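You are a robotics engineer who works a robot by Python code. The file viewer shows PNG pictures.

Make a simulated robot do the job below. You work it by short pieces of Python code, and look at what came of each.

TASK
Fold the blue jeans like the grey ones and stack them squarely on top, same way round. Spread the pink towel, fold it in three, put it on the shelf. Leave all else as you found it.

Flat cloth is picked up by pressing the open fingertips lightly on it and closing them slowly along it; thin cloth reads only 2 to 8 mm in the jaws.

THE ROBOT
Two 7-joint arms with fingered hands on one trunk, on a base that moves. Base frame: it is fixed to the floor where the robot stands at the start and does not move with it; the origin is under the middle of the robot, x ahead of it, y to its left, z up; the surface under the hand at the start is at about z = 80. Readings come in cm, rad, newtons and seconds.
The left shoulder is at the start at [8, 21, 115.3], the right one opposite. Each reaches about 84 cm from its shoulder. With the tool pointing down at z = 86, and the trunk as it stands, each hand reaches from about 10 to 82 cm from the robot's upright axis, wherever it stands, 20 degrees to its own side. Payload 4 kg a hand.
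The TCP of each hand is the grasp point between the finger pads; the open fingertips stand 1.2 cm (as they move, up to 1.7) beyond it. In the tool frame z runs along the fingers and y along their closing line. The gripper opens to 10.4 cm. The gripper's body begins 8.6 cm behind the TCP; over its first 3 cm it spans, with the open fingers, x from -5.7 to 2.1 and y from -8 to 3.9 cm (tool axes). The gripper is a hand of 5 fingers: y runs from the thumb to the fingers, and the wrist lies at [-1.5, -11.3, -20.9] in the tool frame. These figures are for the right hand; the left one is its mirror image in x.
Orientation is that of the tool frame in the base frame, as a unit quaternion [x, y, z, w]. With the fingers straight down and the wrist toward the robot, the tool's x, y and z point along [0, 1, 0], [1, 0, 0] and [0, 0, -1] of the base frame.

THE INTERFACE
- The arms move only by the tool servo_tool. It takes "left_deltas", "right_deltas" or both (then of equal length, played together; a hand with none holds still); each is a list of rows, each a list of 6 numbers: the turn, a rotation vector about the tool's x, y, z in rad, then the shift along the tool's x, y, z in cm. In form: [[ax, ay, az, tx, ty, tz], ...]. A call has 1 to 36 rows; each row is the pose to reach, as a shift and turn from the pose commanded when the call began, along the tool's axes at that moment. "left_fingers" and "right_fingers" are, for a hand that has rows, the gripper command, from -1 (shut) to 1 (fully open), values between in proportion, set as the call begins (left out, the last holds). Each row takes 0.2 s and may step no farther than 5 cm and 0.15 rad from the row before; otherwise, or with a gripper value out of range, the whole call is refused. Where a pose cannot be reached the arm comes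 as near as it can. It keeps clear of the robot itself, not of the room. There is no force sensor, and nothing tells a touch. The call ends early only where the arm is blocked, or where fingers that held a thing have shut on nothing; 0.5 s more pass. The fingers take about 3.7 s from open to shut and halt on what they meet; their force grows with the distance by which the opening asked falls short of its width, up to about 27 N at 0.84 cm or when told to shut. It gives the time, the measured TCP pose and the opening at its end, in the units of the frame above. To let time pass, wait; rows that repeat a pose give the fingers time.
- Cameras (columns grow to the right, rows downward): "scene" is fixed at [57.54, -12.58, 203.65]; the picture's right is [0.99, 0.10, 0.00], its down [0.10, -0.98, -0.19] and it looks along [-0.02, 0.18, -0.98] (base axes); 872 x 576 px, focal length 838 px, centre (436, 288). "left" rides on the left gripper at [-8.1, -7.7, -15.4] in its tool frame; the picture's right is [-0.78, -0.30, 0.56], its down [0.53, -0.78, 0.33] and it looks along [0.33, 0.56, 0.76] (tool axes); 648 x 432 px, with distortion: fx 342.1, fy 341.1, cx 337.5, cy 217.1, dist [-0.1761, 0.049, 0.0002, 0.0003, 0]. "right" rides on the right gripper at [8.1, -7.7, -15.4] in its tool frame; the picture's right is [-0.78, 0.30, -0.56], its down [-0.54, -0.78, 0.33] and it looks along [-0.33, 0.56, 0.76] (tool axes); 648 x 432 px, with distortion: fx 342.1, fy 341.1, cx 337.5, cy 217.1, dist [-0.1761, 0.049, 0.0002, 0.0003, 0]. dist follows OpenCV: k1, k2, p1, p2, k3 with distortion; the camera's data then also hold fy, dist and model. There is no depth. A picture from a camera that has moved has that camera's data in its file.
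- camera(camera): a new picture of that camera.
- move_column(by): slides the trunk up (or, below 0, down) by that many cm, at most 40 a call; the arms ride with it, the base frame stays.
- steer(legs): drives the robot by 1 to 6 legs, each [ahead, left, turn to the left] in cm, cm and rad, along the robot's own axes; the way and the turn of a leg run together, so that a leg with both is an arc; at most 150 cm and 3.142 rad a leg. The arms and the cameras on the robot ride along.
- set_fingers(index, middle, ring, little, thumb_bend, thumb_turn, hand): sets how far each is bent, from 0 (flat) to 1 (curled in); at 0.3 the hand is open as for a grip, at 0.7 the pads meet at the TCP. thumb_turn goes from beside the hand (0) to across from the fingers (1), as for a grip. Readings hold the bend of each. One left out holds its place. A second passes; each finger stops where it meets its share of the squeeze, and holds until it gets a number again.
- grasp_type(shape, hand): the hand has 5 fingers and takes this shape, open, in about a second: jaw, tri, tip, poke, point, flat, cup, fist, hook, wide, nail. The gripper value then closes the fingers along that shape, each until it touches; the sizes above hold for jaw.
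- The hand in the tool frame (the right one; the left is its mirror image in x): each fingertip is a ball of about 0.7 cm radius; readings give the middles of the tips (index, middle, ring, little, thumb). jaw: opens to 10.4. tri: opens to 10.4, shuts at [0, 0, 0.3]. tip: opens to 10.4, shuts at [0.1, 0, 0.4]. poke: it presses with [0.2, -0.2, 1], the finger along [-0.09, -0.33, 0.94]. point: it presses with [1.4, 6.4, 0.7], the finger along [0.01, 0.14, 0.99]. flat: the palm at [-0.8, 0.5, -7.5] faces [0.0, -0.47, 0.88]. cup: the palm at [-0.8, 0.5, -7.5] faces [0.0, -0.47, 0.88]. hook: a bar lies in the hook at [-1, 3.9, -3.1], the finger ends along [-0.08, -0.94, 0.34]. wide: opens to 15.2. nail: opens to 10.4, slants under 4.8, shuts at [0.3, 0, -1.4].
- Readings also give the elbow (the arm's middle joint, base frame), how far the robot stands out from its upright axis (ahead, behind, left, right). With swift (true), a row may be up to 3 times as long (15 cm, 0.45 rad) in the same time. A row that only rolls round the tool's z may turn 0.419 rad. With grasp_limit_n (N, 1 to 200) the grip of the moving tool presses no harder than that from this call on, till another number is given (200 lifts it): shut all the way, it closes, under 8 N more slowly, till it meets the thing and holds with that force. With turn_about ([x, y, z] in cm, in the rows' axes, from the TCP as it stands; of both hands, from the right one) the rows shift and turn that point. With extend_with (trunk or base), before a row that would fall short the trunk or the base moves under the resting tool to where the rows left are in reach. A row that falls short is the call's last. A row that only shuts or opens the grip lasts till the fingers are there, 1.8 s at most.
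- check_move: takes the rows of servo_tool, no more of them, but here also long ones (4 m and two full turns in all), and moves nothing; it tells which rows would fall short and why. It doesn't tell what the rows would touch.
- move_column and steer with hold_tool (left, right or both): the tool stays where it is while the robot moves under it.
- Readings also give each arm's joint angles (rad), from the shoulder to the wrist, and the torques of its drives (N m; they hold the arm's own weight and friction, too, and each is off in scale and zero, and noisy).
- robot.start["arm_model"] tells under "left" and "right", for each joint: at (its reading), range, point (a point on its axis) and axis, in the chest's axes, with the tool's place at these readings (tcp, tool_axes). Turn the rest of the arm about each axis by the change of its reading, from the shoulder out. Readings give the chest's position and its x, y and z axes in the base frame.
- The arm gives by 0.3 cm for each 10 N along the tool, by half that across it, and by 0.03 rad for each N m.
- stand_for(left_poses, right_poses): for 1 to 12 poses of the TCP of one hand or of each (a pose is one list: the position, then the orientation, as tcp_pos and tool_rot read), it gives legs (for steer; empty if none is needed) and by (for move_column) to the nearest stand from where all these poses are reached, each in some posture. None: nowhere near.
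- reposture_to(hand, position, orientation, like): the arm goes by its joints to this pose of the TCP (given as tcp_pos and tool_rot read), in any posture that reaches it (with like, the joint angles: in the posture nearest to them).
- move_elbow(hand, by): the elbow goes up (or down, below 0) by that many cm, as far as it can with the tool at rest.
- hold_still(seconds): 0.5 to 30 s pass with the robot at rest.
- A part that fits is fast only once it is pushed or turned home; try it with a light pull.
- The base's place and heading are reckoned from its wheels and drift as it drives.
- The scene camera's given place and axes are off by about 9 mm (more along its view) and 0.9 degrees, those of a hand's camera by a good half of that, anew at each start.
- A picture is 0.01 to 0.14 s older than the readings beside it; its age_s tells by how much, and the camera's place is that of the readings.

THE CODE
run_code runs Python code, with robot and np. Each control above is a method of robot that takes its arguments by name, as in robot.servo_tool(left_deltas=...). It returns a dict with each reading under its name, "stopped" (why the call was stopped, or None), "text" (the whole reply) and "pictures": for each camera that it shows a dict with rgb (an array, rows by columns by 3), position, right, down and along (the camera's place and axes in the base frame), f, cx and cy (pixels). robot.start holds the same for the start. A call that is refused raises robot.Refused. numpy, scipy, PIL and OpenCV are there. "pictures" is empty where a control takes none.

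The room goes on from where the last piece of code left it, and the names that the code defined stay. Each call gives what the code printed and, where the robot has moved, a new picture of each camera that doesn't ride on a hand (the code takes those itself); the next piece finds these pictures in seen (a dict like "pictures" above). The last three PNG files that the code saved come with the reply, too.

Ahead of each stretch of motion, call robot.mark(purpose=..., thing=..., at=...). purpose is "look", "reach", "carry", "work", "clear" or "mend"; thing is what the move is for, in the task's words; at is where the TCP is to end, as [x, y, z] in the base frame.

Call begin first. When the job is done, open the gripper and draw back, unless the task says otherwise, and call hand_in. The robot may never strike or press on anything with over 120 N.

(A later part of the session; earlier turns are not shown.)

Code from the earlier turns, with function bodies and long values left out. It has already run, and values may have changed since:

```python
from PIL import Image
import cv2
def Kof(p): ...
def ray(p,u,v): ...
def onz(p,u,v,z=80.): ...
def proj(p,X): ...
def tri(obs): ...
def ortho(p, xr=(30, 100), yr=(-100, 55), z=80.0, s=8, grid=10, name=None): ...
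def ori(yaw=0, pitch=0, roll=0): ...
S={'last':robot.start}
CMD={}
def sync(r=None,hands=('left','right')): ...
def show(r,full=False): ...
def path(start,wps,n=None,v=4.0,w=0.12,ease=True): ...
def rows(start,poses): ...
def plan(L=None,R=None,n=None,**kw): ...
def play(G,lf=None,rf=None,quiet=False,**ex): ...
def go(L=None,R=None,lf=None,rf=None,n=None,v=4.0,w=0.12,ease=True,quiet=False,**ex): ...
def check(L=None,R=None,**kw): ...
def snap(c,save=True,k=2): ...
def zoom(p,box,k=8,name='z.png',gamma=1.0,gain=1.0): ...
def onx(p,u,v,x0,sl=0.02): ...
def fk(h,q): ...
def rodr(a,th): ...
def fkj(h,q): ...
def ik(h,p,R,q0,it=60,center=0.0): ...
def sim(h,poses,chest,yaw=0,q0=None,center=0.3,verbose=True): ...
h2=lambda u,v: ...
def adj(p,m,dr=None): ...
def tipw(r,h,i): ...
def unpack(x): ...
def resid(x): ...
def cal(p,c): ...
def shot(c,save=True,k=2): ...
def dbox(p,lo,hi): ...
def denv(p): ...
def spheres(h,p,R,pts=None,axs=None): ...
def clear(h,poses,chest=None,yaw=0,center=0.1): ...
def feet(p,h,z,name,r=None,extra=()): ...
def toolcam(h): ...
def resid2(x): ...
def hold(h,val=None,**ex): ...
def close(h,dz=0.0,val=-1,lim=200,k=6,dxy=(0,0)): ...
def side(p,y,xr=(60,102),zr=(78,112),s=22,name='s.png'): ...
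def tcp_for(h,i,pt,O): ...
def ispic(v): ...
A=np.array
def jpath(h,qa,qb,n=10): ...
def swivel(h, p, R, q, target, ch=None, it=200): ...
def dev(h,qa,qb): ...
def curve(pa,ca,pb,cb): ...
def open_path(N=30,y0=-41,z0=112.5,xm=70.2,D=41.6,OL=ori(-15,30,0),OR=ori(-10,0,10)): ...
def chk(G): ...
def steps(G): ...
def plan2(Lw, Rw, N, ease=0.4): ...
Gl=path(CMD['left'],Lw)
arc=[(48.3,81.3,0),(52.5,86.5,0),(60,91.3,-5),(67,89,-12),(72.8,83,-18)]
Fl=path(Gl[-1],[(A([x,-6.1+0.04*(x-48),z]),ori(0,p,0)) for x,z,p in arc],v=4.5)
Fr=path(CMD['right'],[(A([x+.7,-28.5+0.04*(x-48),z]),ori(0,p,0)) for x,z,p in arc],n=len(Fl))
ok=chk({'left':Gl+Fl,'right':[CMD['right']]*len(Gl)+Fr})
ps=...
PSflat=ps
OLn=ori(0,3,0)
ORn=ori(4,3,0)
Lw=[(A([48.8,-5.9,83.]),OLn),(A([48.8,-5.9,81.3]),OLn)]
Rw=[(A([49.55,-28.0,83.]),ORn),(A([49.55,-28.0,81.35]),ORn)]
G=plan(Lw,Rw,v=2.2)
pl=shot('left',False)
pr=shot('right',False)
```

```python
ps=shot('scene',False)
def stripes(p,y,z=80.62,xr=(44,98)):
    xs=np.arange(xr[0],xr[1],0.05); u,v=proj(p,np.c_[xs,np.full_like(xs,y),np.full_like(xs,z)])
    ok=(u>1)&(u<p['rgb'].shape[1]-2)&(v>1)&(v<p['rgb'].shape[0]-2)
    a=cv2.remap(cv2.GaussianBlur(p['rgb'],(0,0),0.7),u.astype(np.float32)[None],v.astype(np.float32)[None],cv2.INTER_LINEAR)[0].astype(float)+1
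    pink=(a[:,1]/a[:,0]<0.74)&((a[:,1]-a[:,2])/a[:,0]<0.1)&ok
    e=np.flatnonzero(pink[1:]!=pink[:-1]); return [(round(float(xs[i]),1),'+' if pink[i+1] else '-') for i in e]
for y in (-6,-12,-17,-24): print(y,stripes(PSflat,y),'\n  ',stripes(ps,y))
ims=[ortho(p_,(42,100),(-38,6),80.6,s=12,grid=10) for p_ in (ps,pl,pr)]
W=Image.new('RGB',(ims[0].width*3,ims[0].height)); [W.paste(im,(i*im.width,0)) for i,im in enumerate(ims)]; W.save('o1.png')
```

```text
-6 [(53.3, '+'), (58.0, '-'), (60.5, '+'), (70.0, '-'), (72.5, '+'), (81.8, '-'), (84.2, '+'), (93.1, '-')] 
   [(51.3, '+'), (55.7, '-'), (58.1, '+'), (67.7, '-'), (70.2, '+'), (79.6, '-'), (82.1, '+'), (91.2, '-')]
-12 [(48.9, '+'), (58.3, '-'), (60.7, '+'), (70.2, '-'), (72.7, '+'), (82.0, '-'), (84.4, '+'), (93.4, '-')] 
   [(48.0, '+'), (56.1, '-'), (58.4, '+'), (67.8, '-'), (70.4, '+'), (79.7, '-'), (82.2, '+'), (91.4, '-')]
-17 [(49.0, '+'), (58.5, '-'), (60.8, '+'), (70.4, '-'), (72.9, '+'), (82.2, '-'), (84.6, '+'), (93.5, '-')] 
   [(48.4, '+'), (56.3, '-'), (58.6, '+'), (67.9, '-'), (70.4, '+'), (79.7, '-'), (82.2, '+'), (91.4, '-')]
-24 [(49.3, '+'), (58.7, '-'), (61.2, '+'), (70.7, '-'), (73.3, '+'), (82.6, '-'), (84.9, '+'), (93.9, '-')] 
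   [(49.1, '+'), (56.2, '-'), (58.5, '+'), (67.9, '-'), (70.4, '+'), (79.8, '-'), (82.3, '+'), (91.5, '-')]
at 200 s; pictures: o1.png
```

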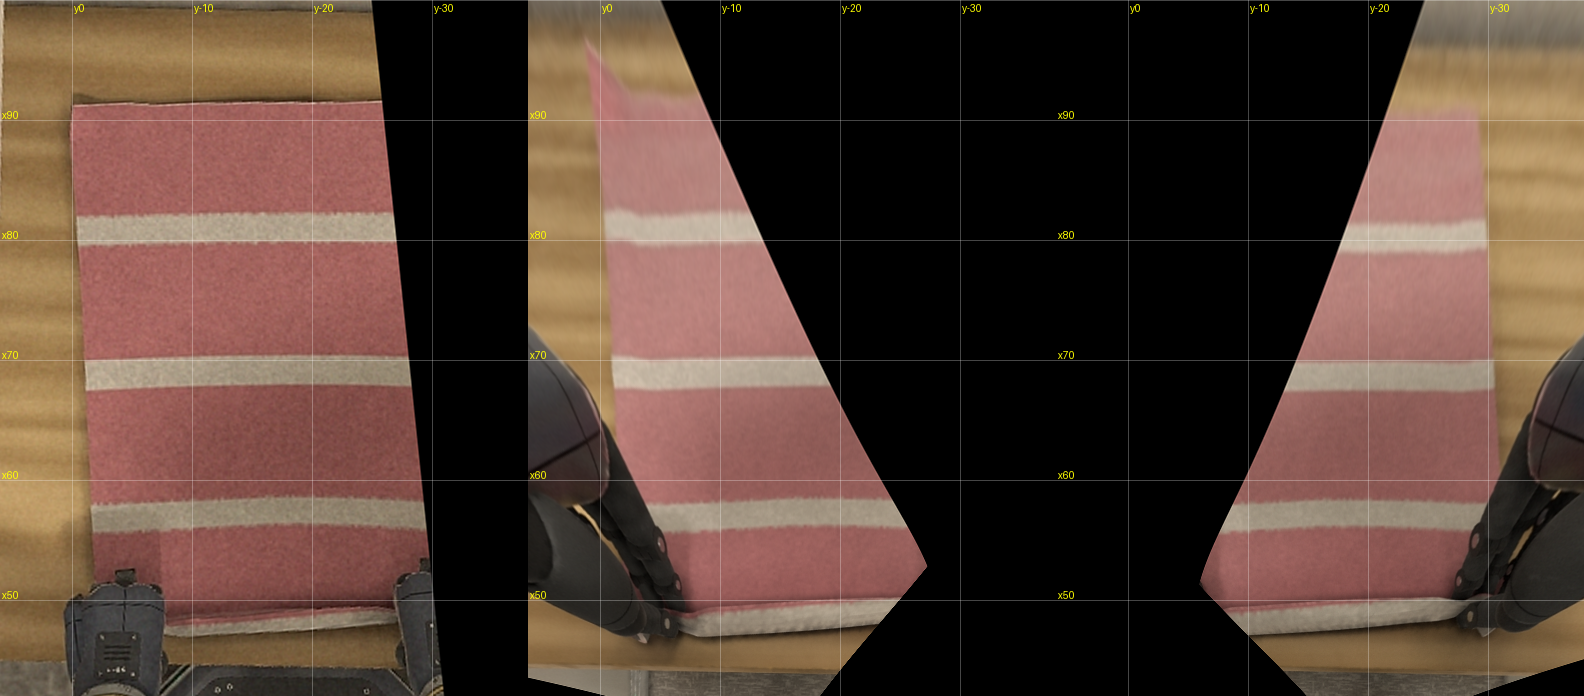

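```python
def arcw(p0,x1,dy,pts,yaw):
    return [(A([p0[0]+(x1-p0[0])*f,p0[1]+dy*f,z]),ori(yaw,p,0)) for f,z,p in pts]
pts=[(0.12,84.3,2),(0.33,88.0,-3),(0.55,89.3,-10),(0.8,86.8,-18),(1,83.0,-25)]
Lw=arcw(CMD['left'][0],68.2,1.15,pts,0); Rw=arcw(CMD['right'][0],68.4,1.1,pts,3)
G=plan2(Lw,Rw,13); steps(G); [clear(h,G[h]) for h in G]
if chk(G):
    robot.mark(purpose='work',thing='pink towel',at=Lw[-1][0].round(1).tolist())
    r=play(G)
    pl=shot('left',True); pr=shot('right',True); ps=shot('scene',False)
    ims=[ortho(p_,(50,100),(-38,6),81.3,s=12,grid=10) for p_ in (ps,pl,pr)]
    W=Image.new('RGB',(ims[0].width*3,ims[0].height)); [W.paste(im,(i*im.width,0)) for i,im in enumerate(ims)]; W.save('o1.png')
```

```text
left max step 2.31 cm 0.062 rad
right max step 2.24 cm 0.062 rad
left ik err 0.0 marg 0.21 {'shelf': (6.5, 'wrist', 12), 'table': (3.2, 'fing', 12)}
right ik err 0.0 marg 0.33 {'table': (3.2, 'fing', 12)}
13 rows: every row is in reach
t 204.1 stopped None base [15.42, -21.16, -0.005] chest [15.84, -21.0, 115.41] out [61.0, 27.0, 46.0, 38.0]
  left [68.03, -4.8, 83.05] w 0.0 elbow [44.8, 17.7, 103.8] q [0.634, 1.183, -1.407, 1.389, 1.021, -1.485, 0.716]
  right [68.45, -26.93, 83.01] w 0.0 elbow [51.6, -51.9, 118.4] q [0.265, 1.642, -1.995, 1.253, 1.595, -1.063, 0.949]
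  err left [-0.17 -0.05  0.05] 0.005
  err right [ 0.05 -0.03  0.01] 0.005
at 204 s; pictures: scene, left.png, right.png, o1.png
```

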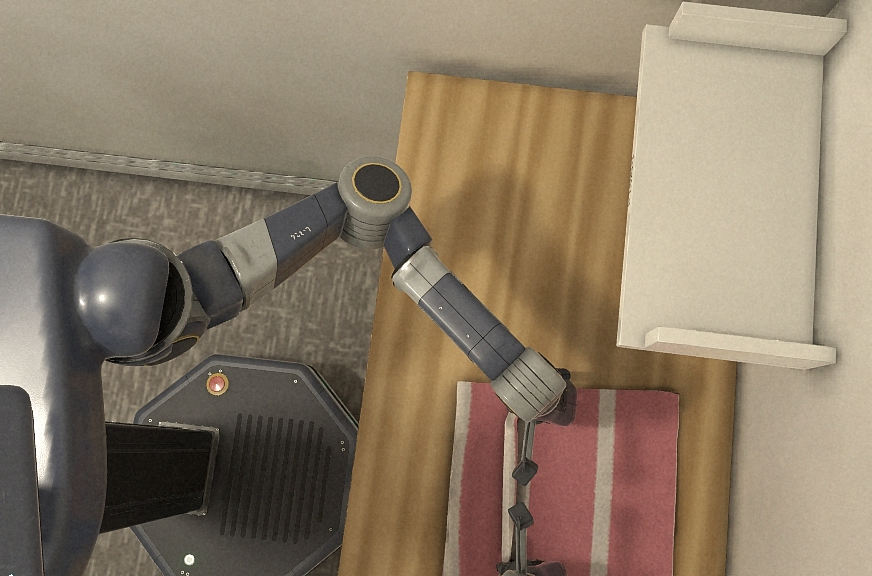

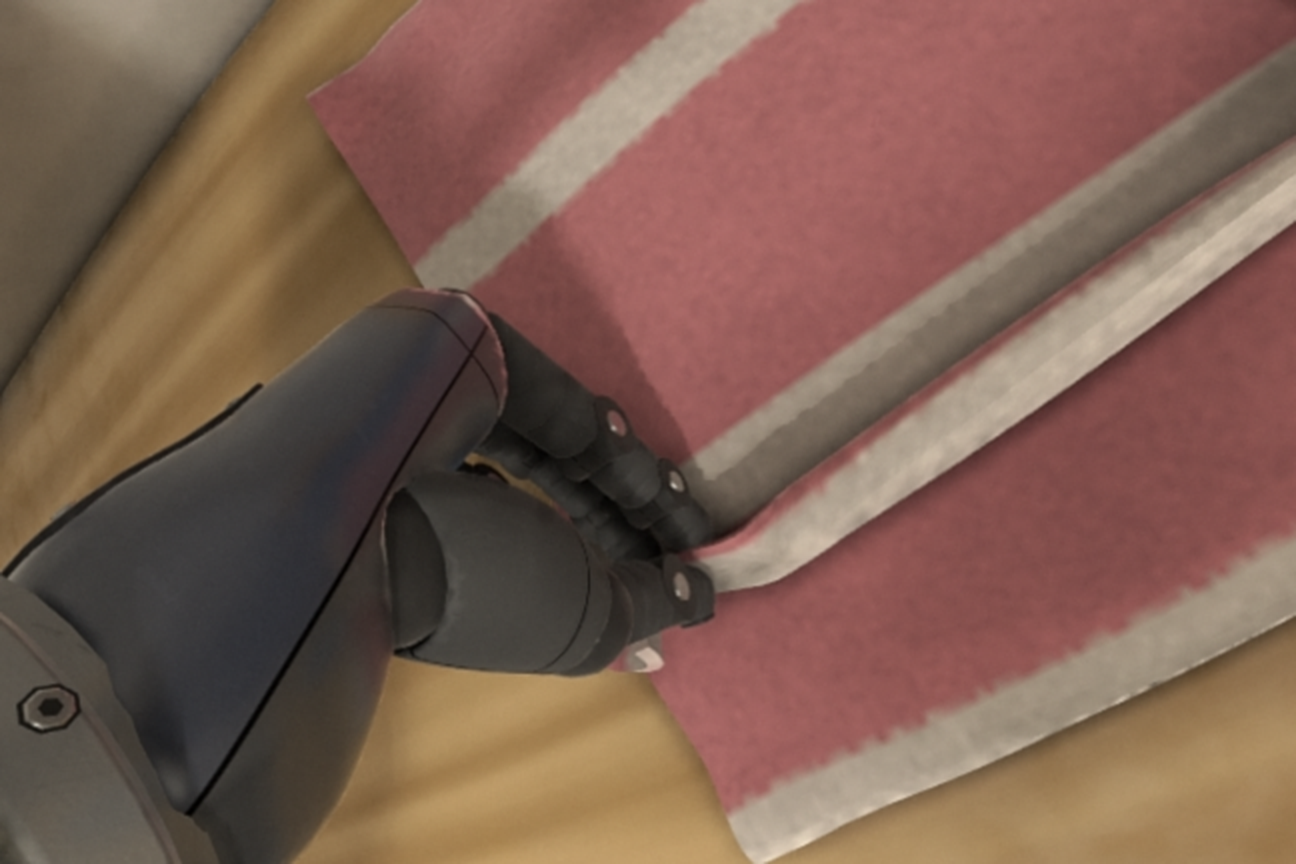

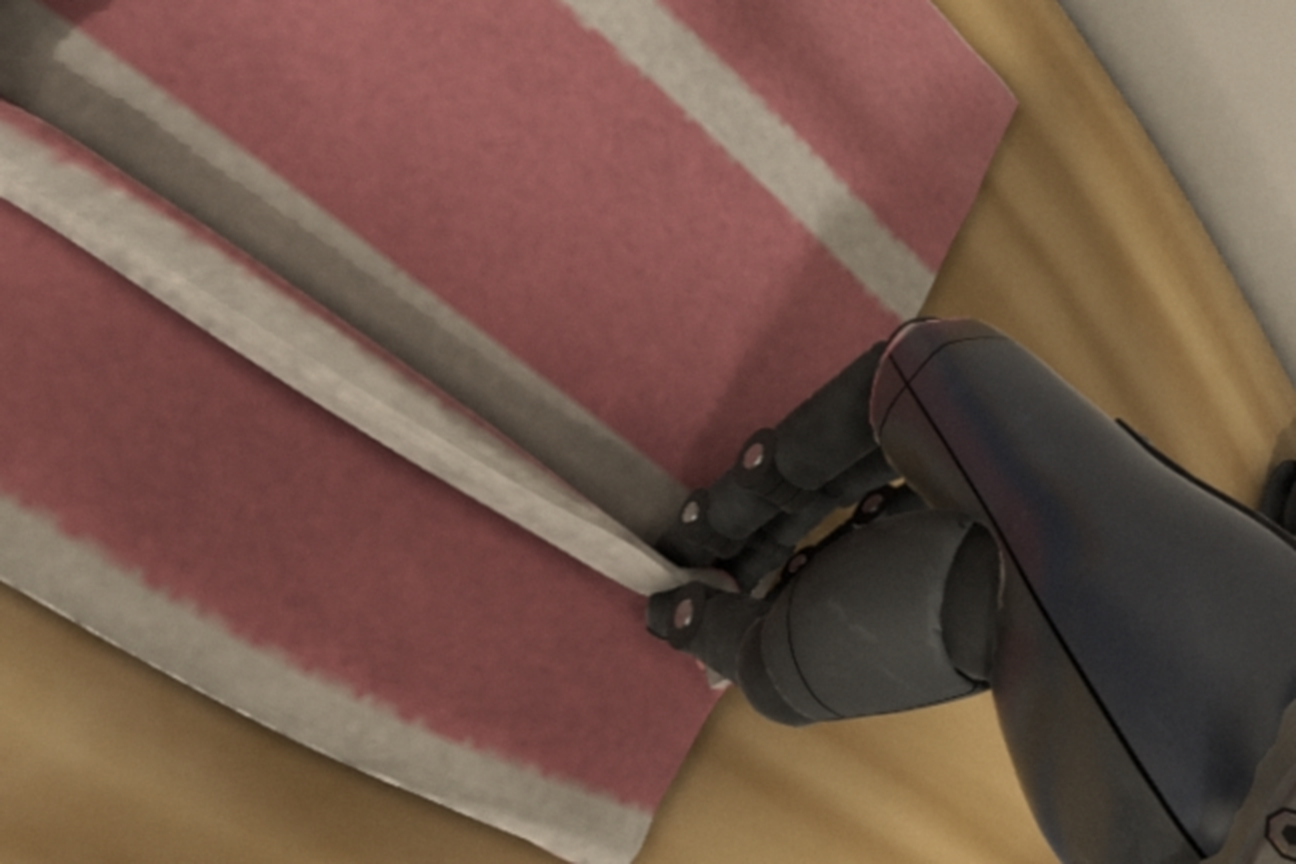

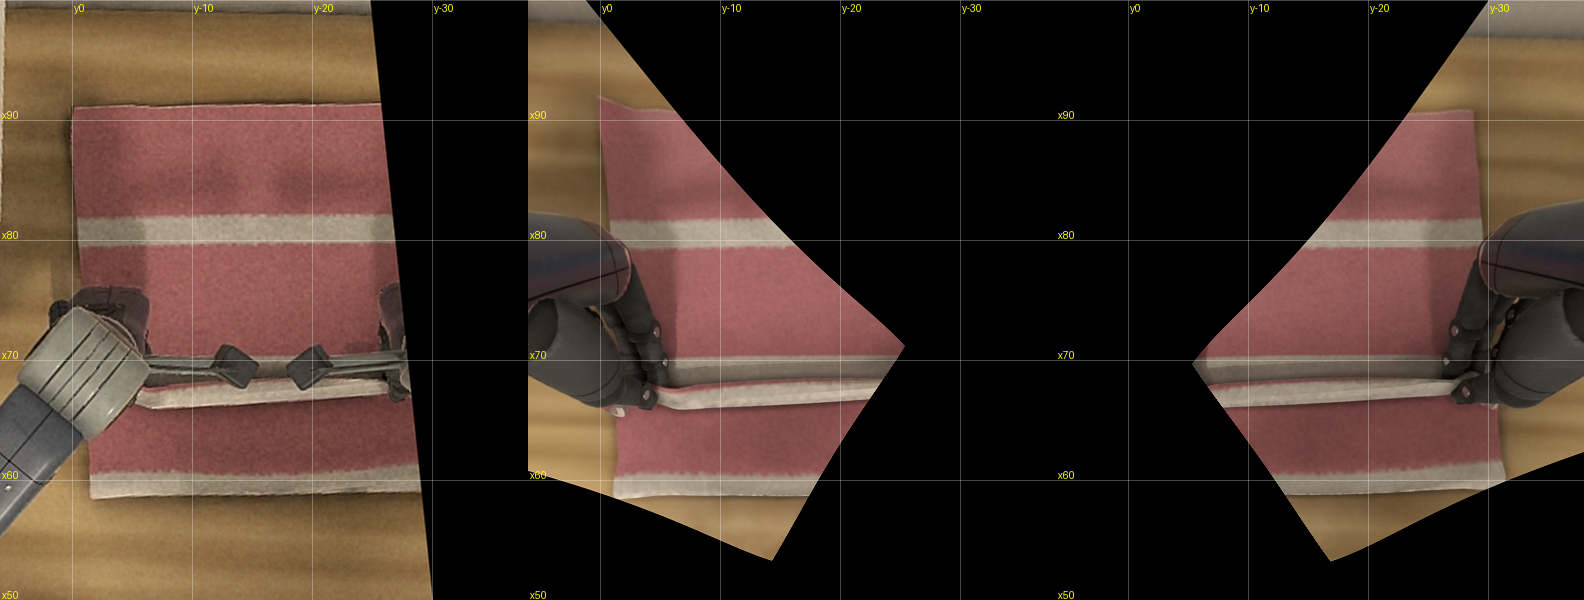

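```python
go(L=[(CMD['left'][0]+[1.1,0,0],None)],R=[(CMD['right'][0]+[0.3,0,0],None)],n=2,quiet=True)
robot.mark(purpose='clear',thing='pink towel',at=[75,-4.8,87])
r=hold(['left','right'],-0.3)
pl=shot('left',True); pr=shot('right',True)
```

```text
at 207 s; pictures: scene, left.png, right.png
```

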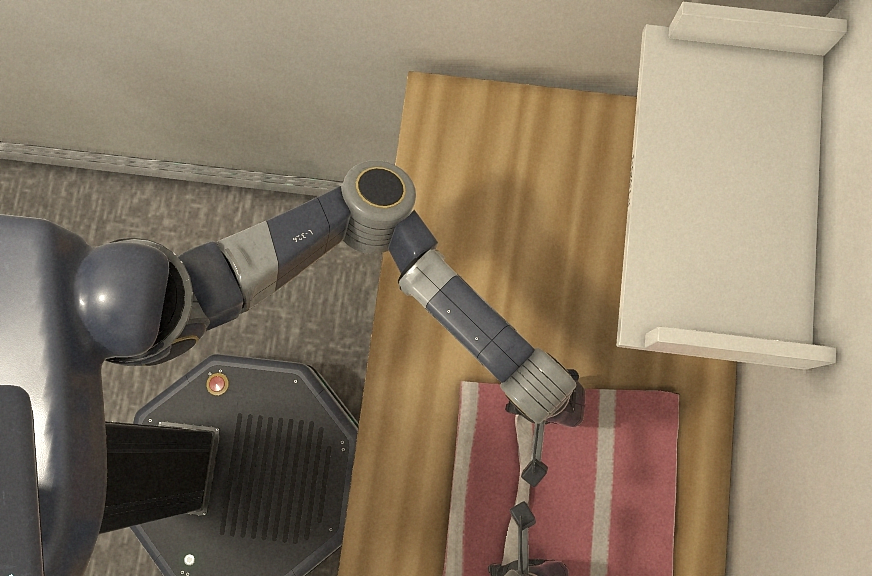

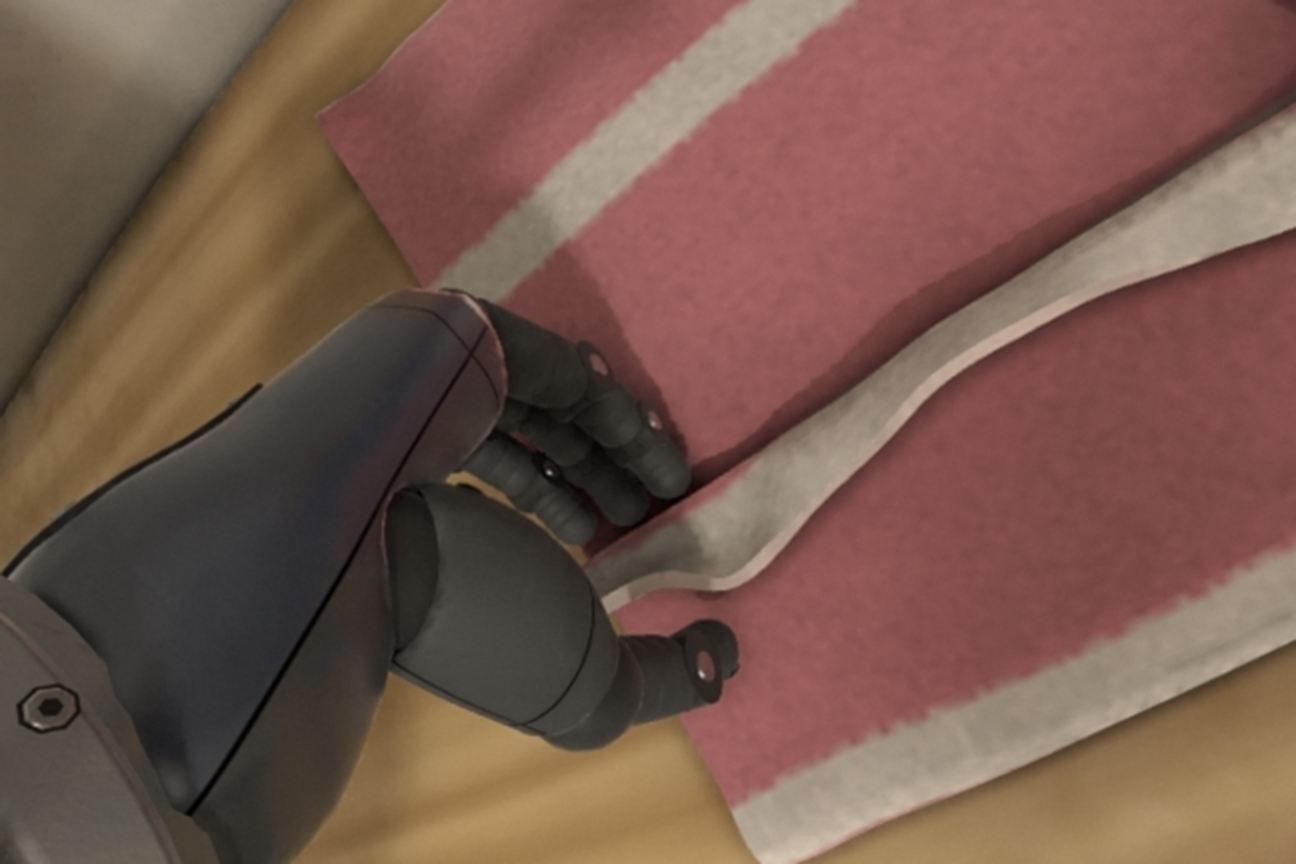

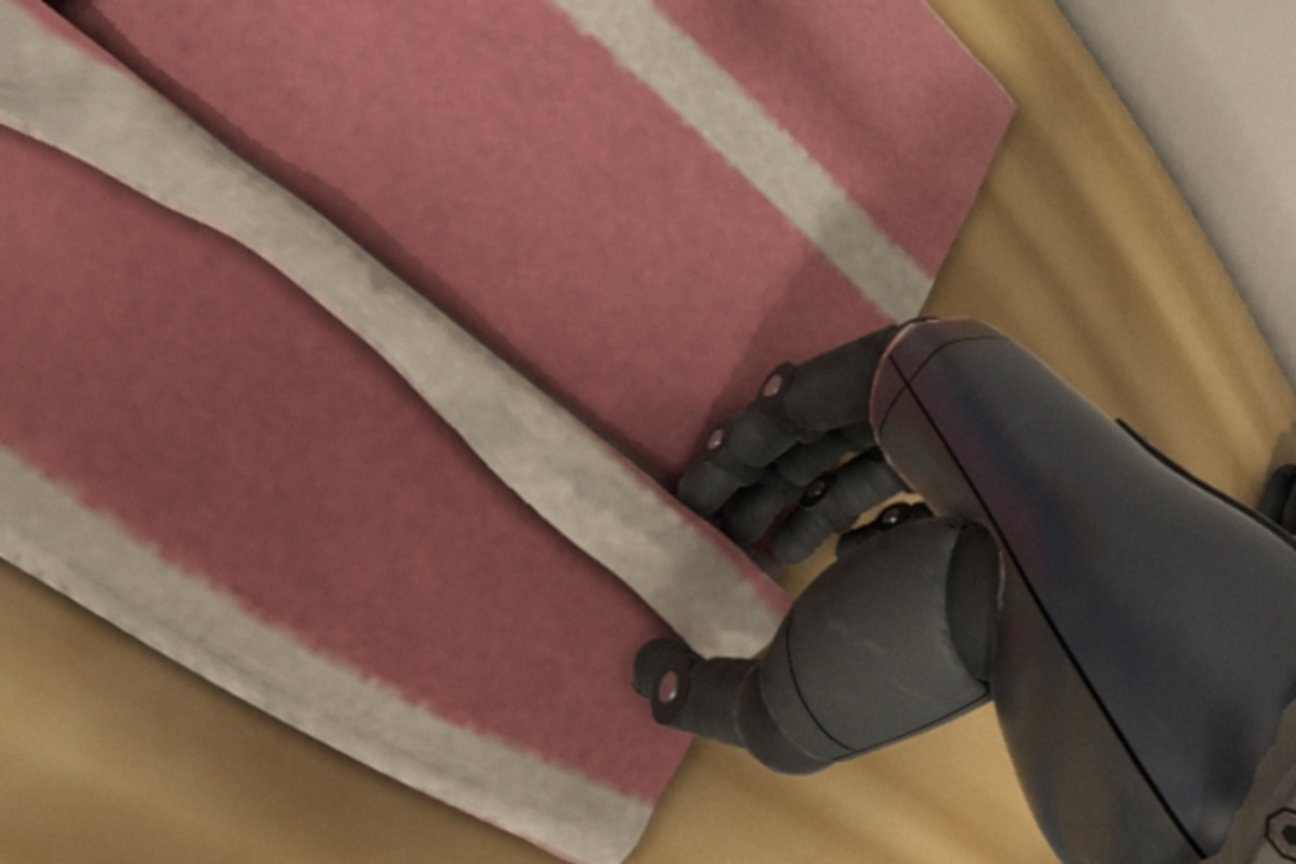

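```python
import time; time.sleep(1.5)
pl=shot('left',False); pr=shot('right',False); ps=shot('scene',False)
zoom(pl,(270,20,648,400),k=3,name='z1.png',gamma=0.8); zoom(pr,(0,0,420,400),k=3,name='z2.png',gamma=0.8)
ims=[ortho(p_,(56,78),(-34,2),82,s=28,grid=5) for p_ in (pl,pr)]
W=Image.new('RGB',(ims[0].width,ims[0].height*2)); [W.paste(im,(0,i*im.height)) for i,im in enumerate(ims)]; W.save('o1.png')
r=S['last']; print([tipw(r,h,i).round(2) for h in ('left','right') for i in (0,1,4)])
```

```text
[array([71.32, -5.39, 81.62]), array([71.22, -3.61, 81.64]), array([66.6 , -4.79, 83.9 ]), array([ 70.87, -26.18,  81.58]), array([ 70.94, -27.92,  81.59]), array([ 66.15, -27.09,  83.95])]
at 207 s; pictures: z1.png, z2.png, o1.png
```

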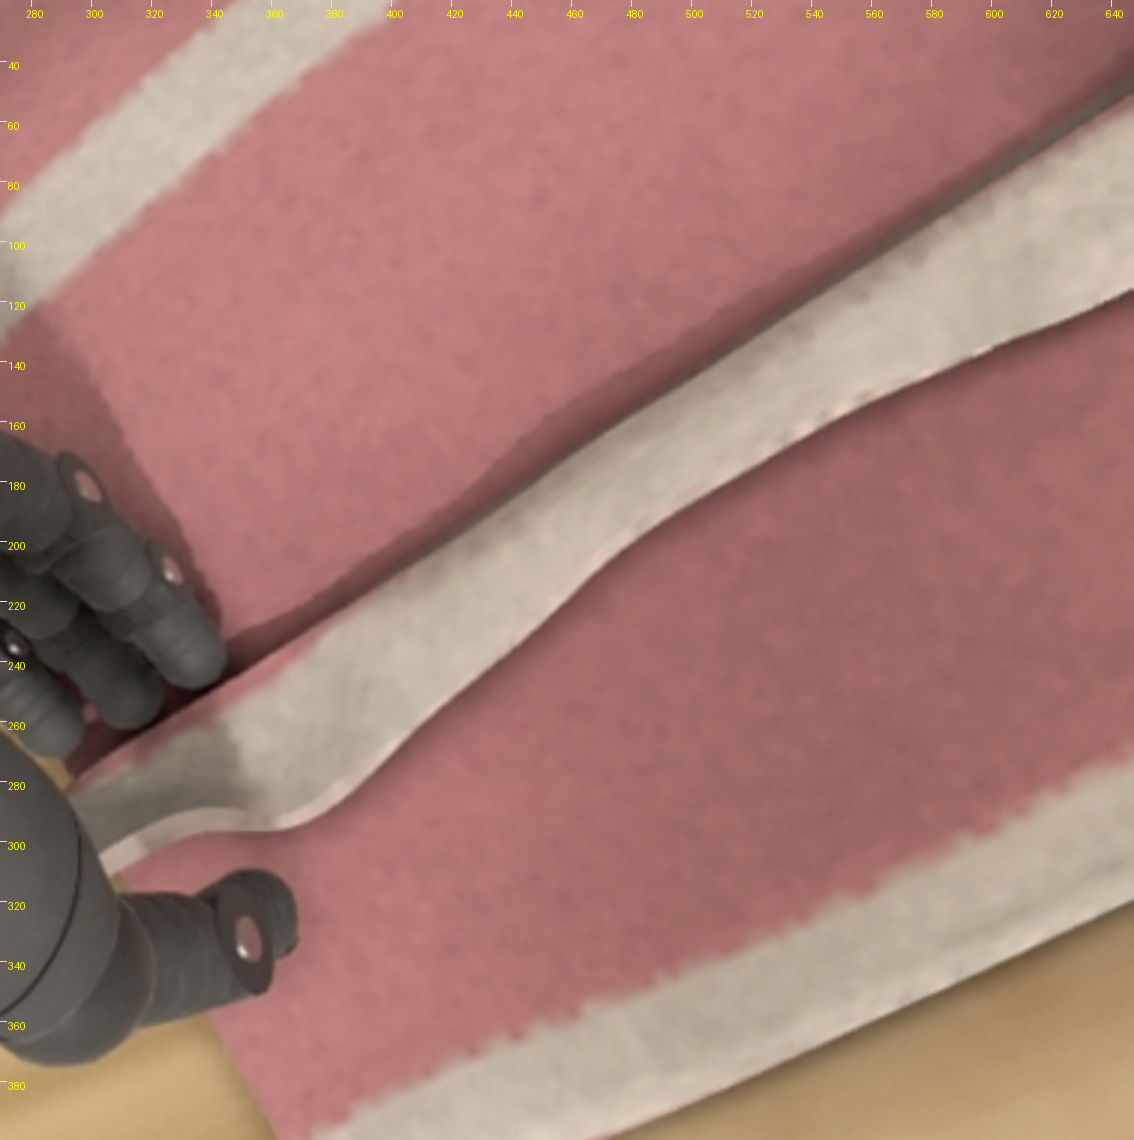

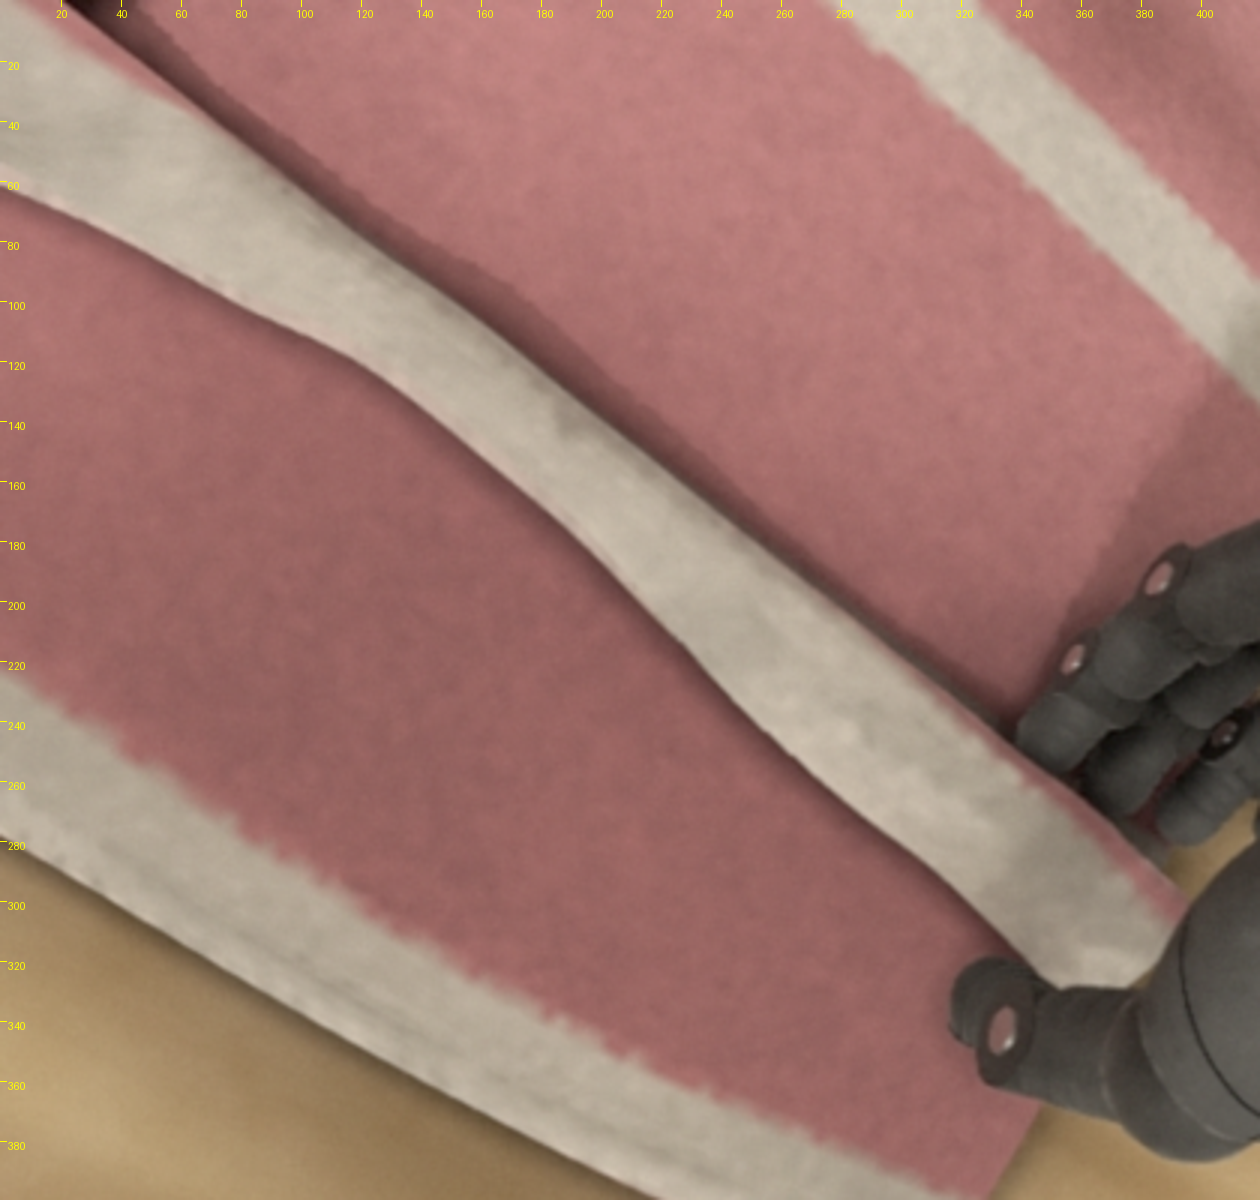

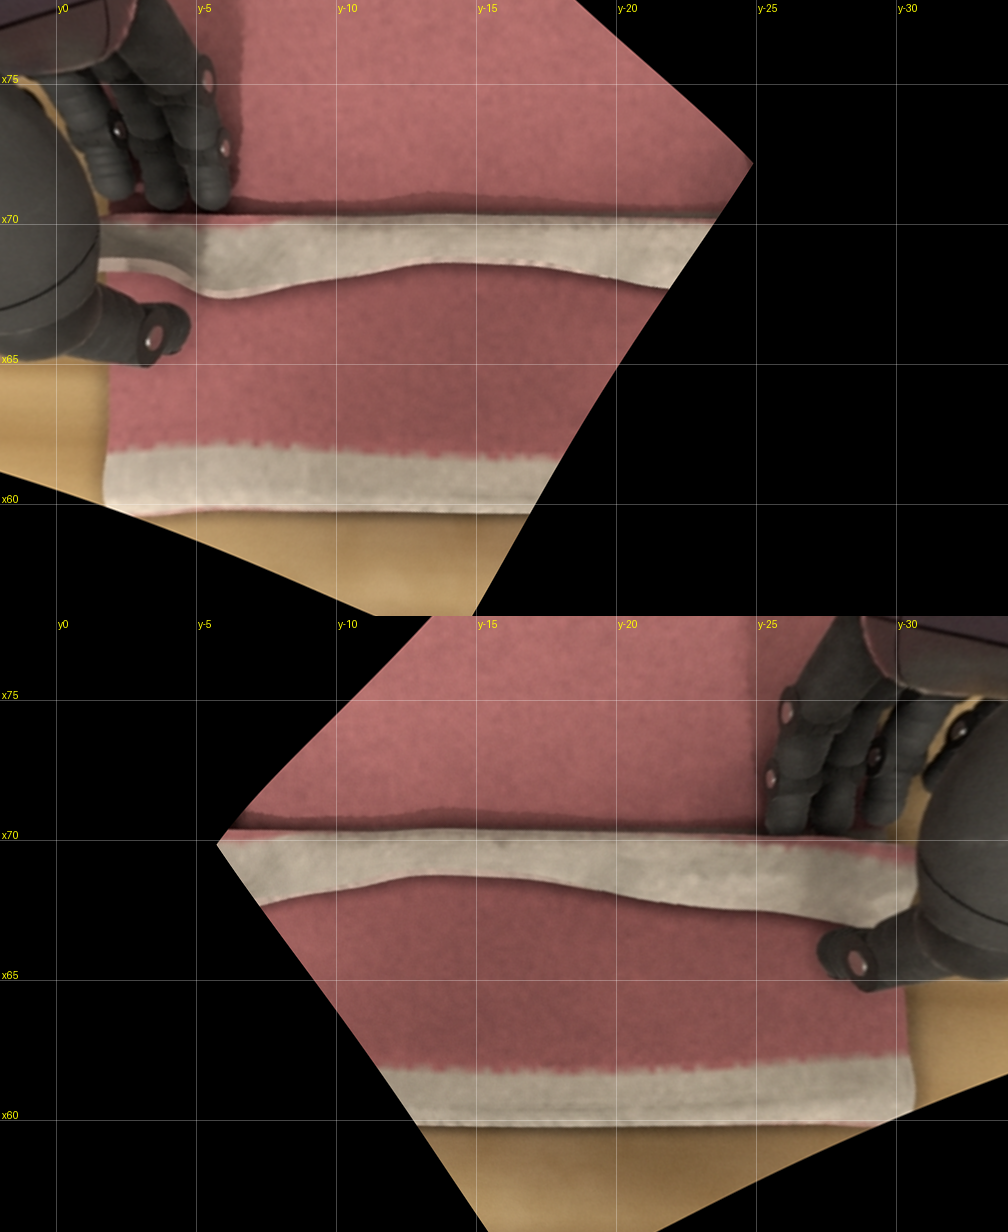

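```python
TH=A([0,-2.7,0.35])
def thumbw(y,yaw,L):
    return [(A([x,y,z])-ori(yaw,p,0).apply(TH),ori(yaw,p,0)) for x,z,p in L]
SW=[(65.8,83.2,-8),(66.2,82.05,7),(69,81.95,10),(72.3,82.0,10),(75,84.5,10)]
Lw=thumbw(-4.6,0,SW); Rw=thumbw(-27.0,2,SW)
OLf=ori(16,6,0); ORf=ori(0,6,0)
Ga=plan2(Lw,Rw,12,ease=0.2); steps(Ga)
Gb={'left':path(Ga['left'][-1],[(A([89.3,-5.0,85.5]),OLf)],n=5),'right':path(Ga['right'][-1],[(A([89.5,-25.8,85.5]),ORf)],n=5)}
G={h:Ga[h]+Gb[h] for h in Ga}; [clear(h,G[h]) for h in G]
if chk(G):
    robot.mark(purpose='work',thing='pink towel',at=Lw[-1][0].round(1).tolist())
    r=play(Ga,lf=-0.2,rf=-0.2)
    pl=shot('left',True); pr=shot('right',True)
```

```text
left max step 1.06 cm 0.287 rad
right max step 1.06 cm 0.287 rad
left ik err 0.0 marg 0.69 {'shelf': (3.3, 'wrist', 16), 'sideR': (4.5, 'wrist', 16), 'wallB': (4.3, 'fing', 16), 'table': (5.2, 'fing', 0)}
right ik err 0.0 marg 0.63 {'wallB': (3.6, 'fing', 16), 'table': (5.2, 'fing', 0)}
17 rows: every row is in reach
Traceback (most recent call last):
  File "code116", line 12, in <module>
    r=play(Ga,lf=-0.2,rf=-0.2)
  File "code3", line 50, in play
    r=robot.servo_tool(**a,**ex); S['last']=r
Refused: row 1 steps farther than a row can; nothing moved
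at 207 s; pictures: scene
```

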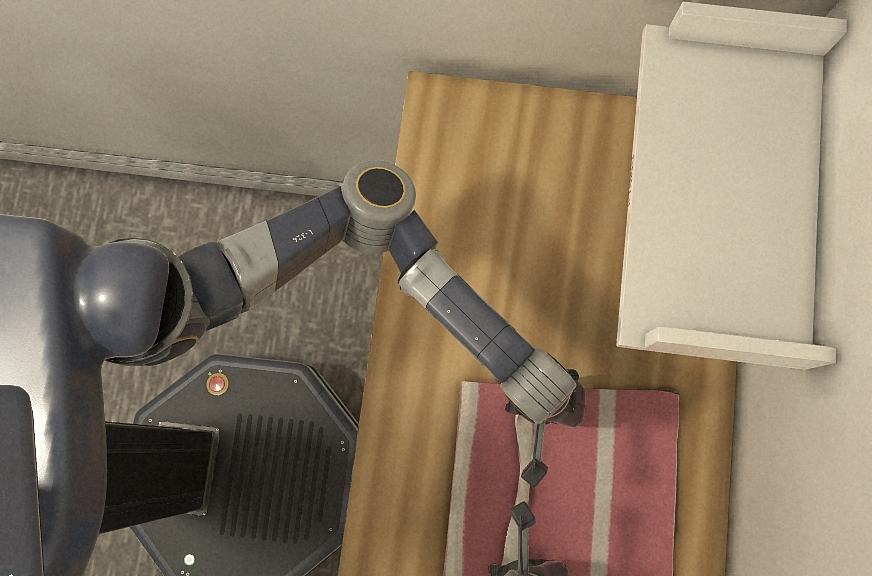

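```python
SW=[(66.0,83.2,-10),(66.2,82.05,6),(69,81.95,10),(72.3,82.0,10),(75,84.5,10)]
Lw=thumbw(-4.6,0,SW); Rw=thumbw(-27.0,2,SW)
Ga=plan(Lw,Rw,v=1.5,w=0.125,ease=False); steps(Ga); print(len(Ga['left']))
print([ (p+R.apply(TH)).round(1).tolist() for p,R in Ga['left']])
r=play(Ga,lf=-0.2,rf=-0.2)
pl=shot('left',True); pr=shot('right',True)
```

```text
left max step 1.61 cm 0.113 rad
right max step 1.61 cm 0.113 rad
12
[[66.3, -4.7, 83.6], [66.0, -4.6, 83.3], [66.0, -4.6, 82.9], [66.1, -4.6, 82.4], [66.3, -4.6, 82.0], [67.6, -4.6, 82.0], [69.2, -4.6, 82.0], [70.6, -4.6, 82.0], [72.0, -4.6, 82.0], [73.1, -4.6, 82.3], [74.1, -4.6, 83.2], [75.0, -4.6, 84.5]]
t 210.0 stopped None base [15.41, -21.16, -0.005] chest [15.84, -21.0, 115.44] out [68.0, 27.0, 48.0, 38.0]
  left [77.41, -4.65, 85.43] w 4.07 elbow [42.4, 19.3, 102.19] q [0.735, 1.117, -1.508, 1.534, 0.485, -1.054, 0.939]
  right [77.61, -26.86, 85.37] w 4.08 elbow [51.4, -51.71, 120.3] q [0.267, 1.696, -2.157, 1.421, 0.787, -0.806, 1.674]
  err left [-0.19 -0.05  0.12] 0.005
  err right [0.01 0.05 0.06] 0.001
at 210 s; pictures: scene, left.png, right.png
```

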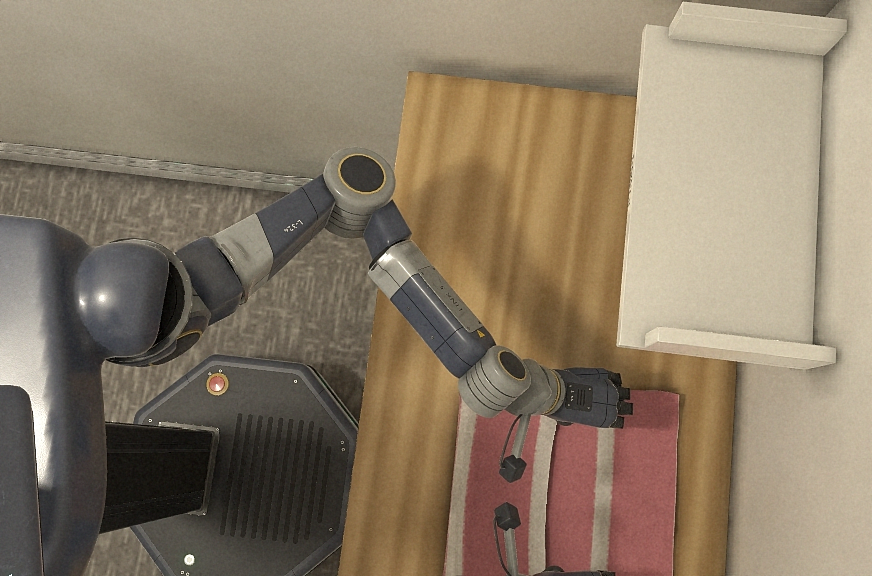

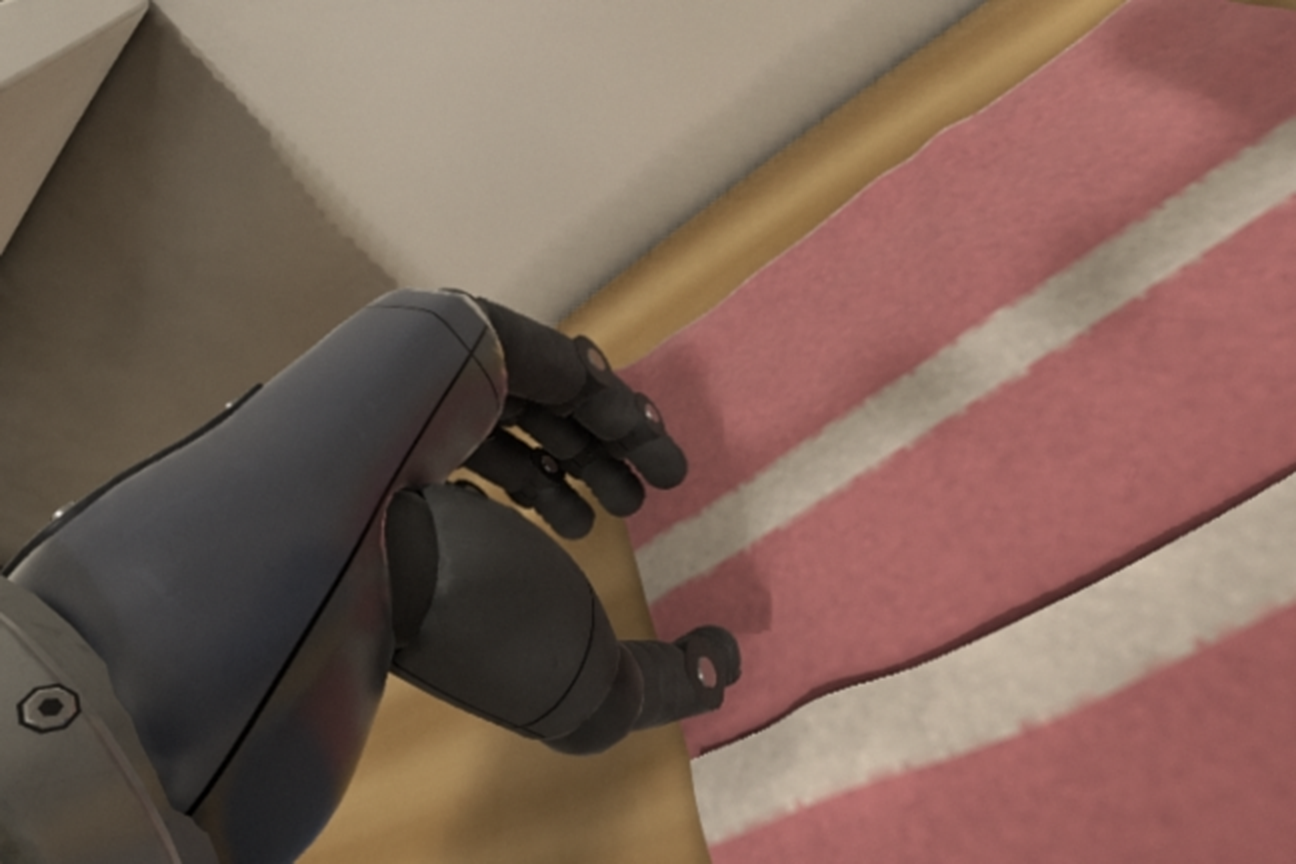

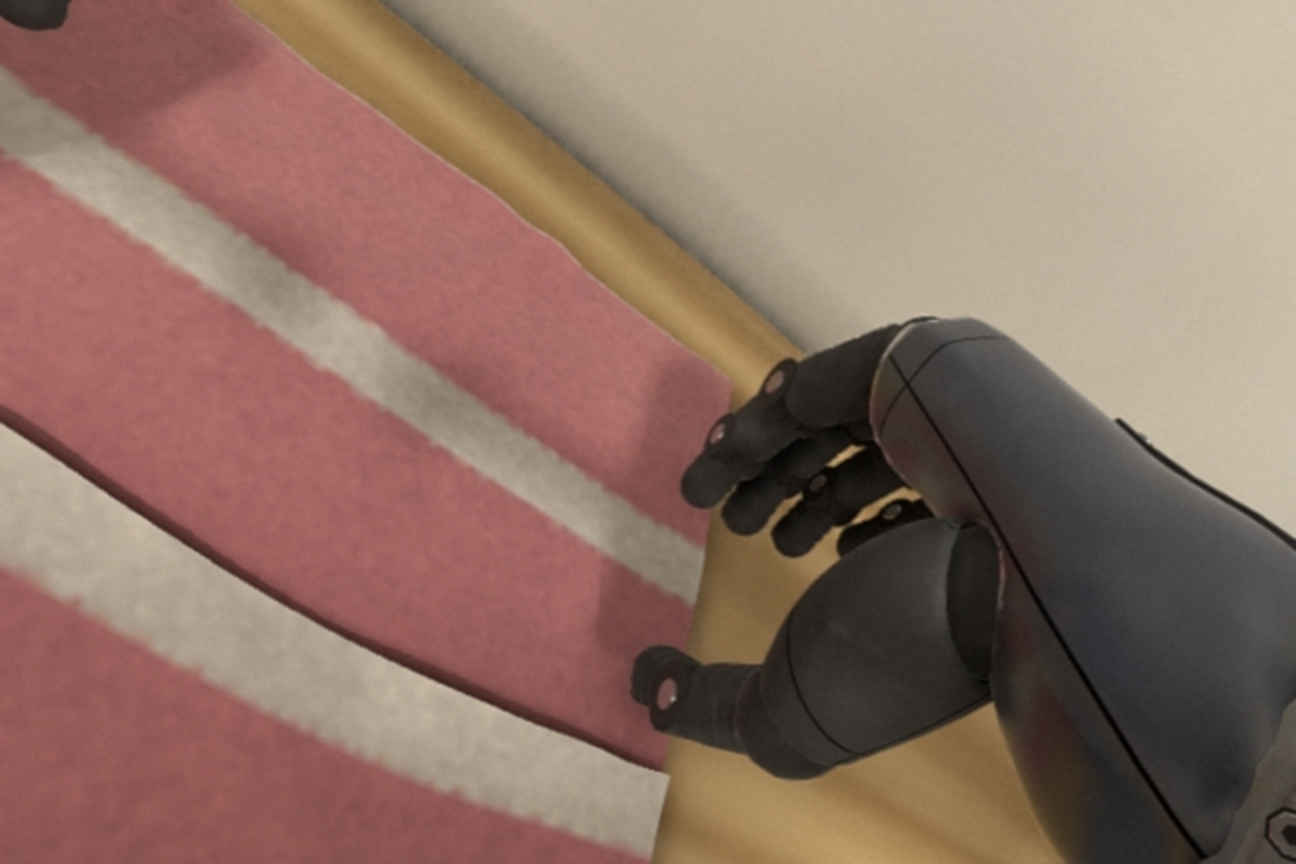

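```python
ps=shot('scene',False)
ims=[ortho(p_,(54,100),(-36,6),81.0,s=12,grid=5) for p_ in (ps,pl,pr)]
W=Image.new('RGB',(ims[0].width*3,ims[0].height)); [W.paste(im,(i*im.width,0)) for i,im in enumerate(ims)]; W.save('o1.png')
for y in (-10,-15,-22): print(y,stripes(ps,y,81.2,(55,98)))
OLf=ori(12,-2,3); ORf=ori(9,-2,4)
Lw=[(A([90.35,-5.4,83.3]),OLf)]; Rw=[(A([90.1,-25.9,83.3]),ORf)]
G=plan(Lw,Rw,v=3.2); [clear(h,G[h]) for h in G]
Gx={h:G[h]+[(G[h][-1][0]-[0,0,2],G[h][-1][1])] for h in G}
if chk(Gx):
    robot.mark(purpose='reach',thing='pink towel',at=[90.35,-5.4,81.3])
    r=play(G,lf=-0.35,rf=-0.35)
    pl=shot('left',False); pr=shot('right',False); feet(pl,'left',80.4,'z1.png'); feet(pr,'right',80.4,'z2.png')
    print([tipw(r,h,i).round(2) for h in ('left','right') for i in (0,1,2,4)])
```

```text
-10 [(61.6, '+'), (66.2, '-'), (66.3, '+'), (67.4, '-'), (68.9, '+'), (70.6, '-'), (73.2, '+'), (79.6, '-'), (82.0, '+'), (91.2, '-')]
-15 [(61.3, '+'), (66.9, '-'), (67.9, '+'), (70.6, '-'), (73.0, '+'), (79.6, '-'), (82.1, '+'), (91.3, '-')]
-22 [(61.4, '+'), (65.8, '-'), (65.9, '+'), (67.0, '-'), (68.6, '+'), (70.7, '-'), (73.3, '+'), (79.7, '-'), (82.1, '+'), (91.2, '-')]
left ik err 0.0 marg 0.39 {'shelf': (2.4, 'wrist', 3), 'sideR': (3.1, 'wrist', 4), 'wallB': (2.6, 'fing', 4), 'table': (5.9, 'fing', 4)}
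right ik err 0.0 marg 0.27 {'wallB': (1.8, 'fing', 4), 'table': (5.9, 'fing', 4)}
6 rows: every row is in reach
t 212.1 stopped None base [15.41, -21.16, -0.005] chest [15.91, -21.01, 115.31] out [81.0, 27.0, 34.0, 28.0]
  left [90.15, -5.28, 83.31] w 3.55 elbow [52.0, 5.3, 107.1] q [0.129, 1.311, -1.295, 0.508, 0.775, -1.005, 0.707]
  right [90.2, -25.91, 83.24] w 3.53 elbow [53.2, -42.6, 111.7] q [-0.054, 1.431, -1.855, 0.321, 1.702, -0.735, 0.279]
  err left [-0.2   0.12  0.01] 0.005
  err right [ 0.1  -0.01 -0.06] 0.004
[array([92.56, -5.34, 82.78]), array([92.28, -3.67, 82.88]), array([91.88, -2.14, 83.41]), array([87.64, -5.76, 83.01]), array([ 92.43, -24.97,  82.84]), array([ 92.74, -26.62,  82.65]), array([ 93.08, -28.32,  82.98]), array([ 87.82, -26.17,  82.98])]
at 212 s; pictures: scene, o1.png, z1.png, z2.png
```

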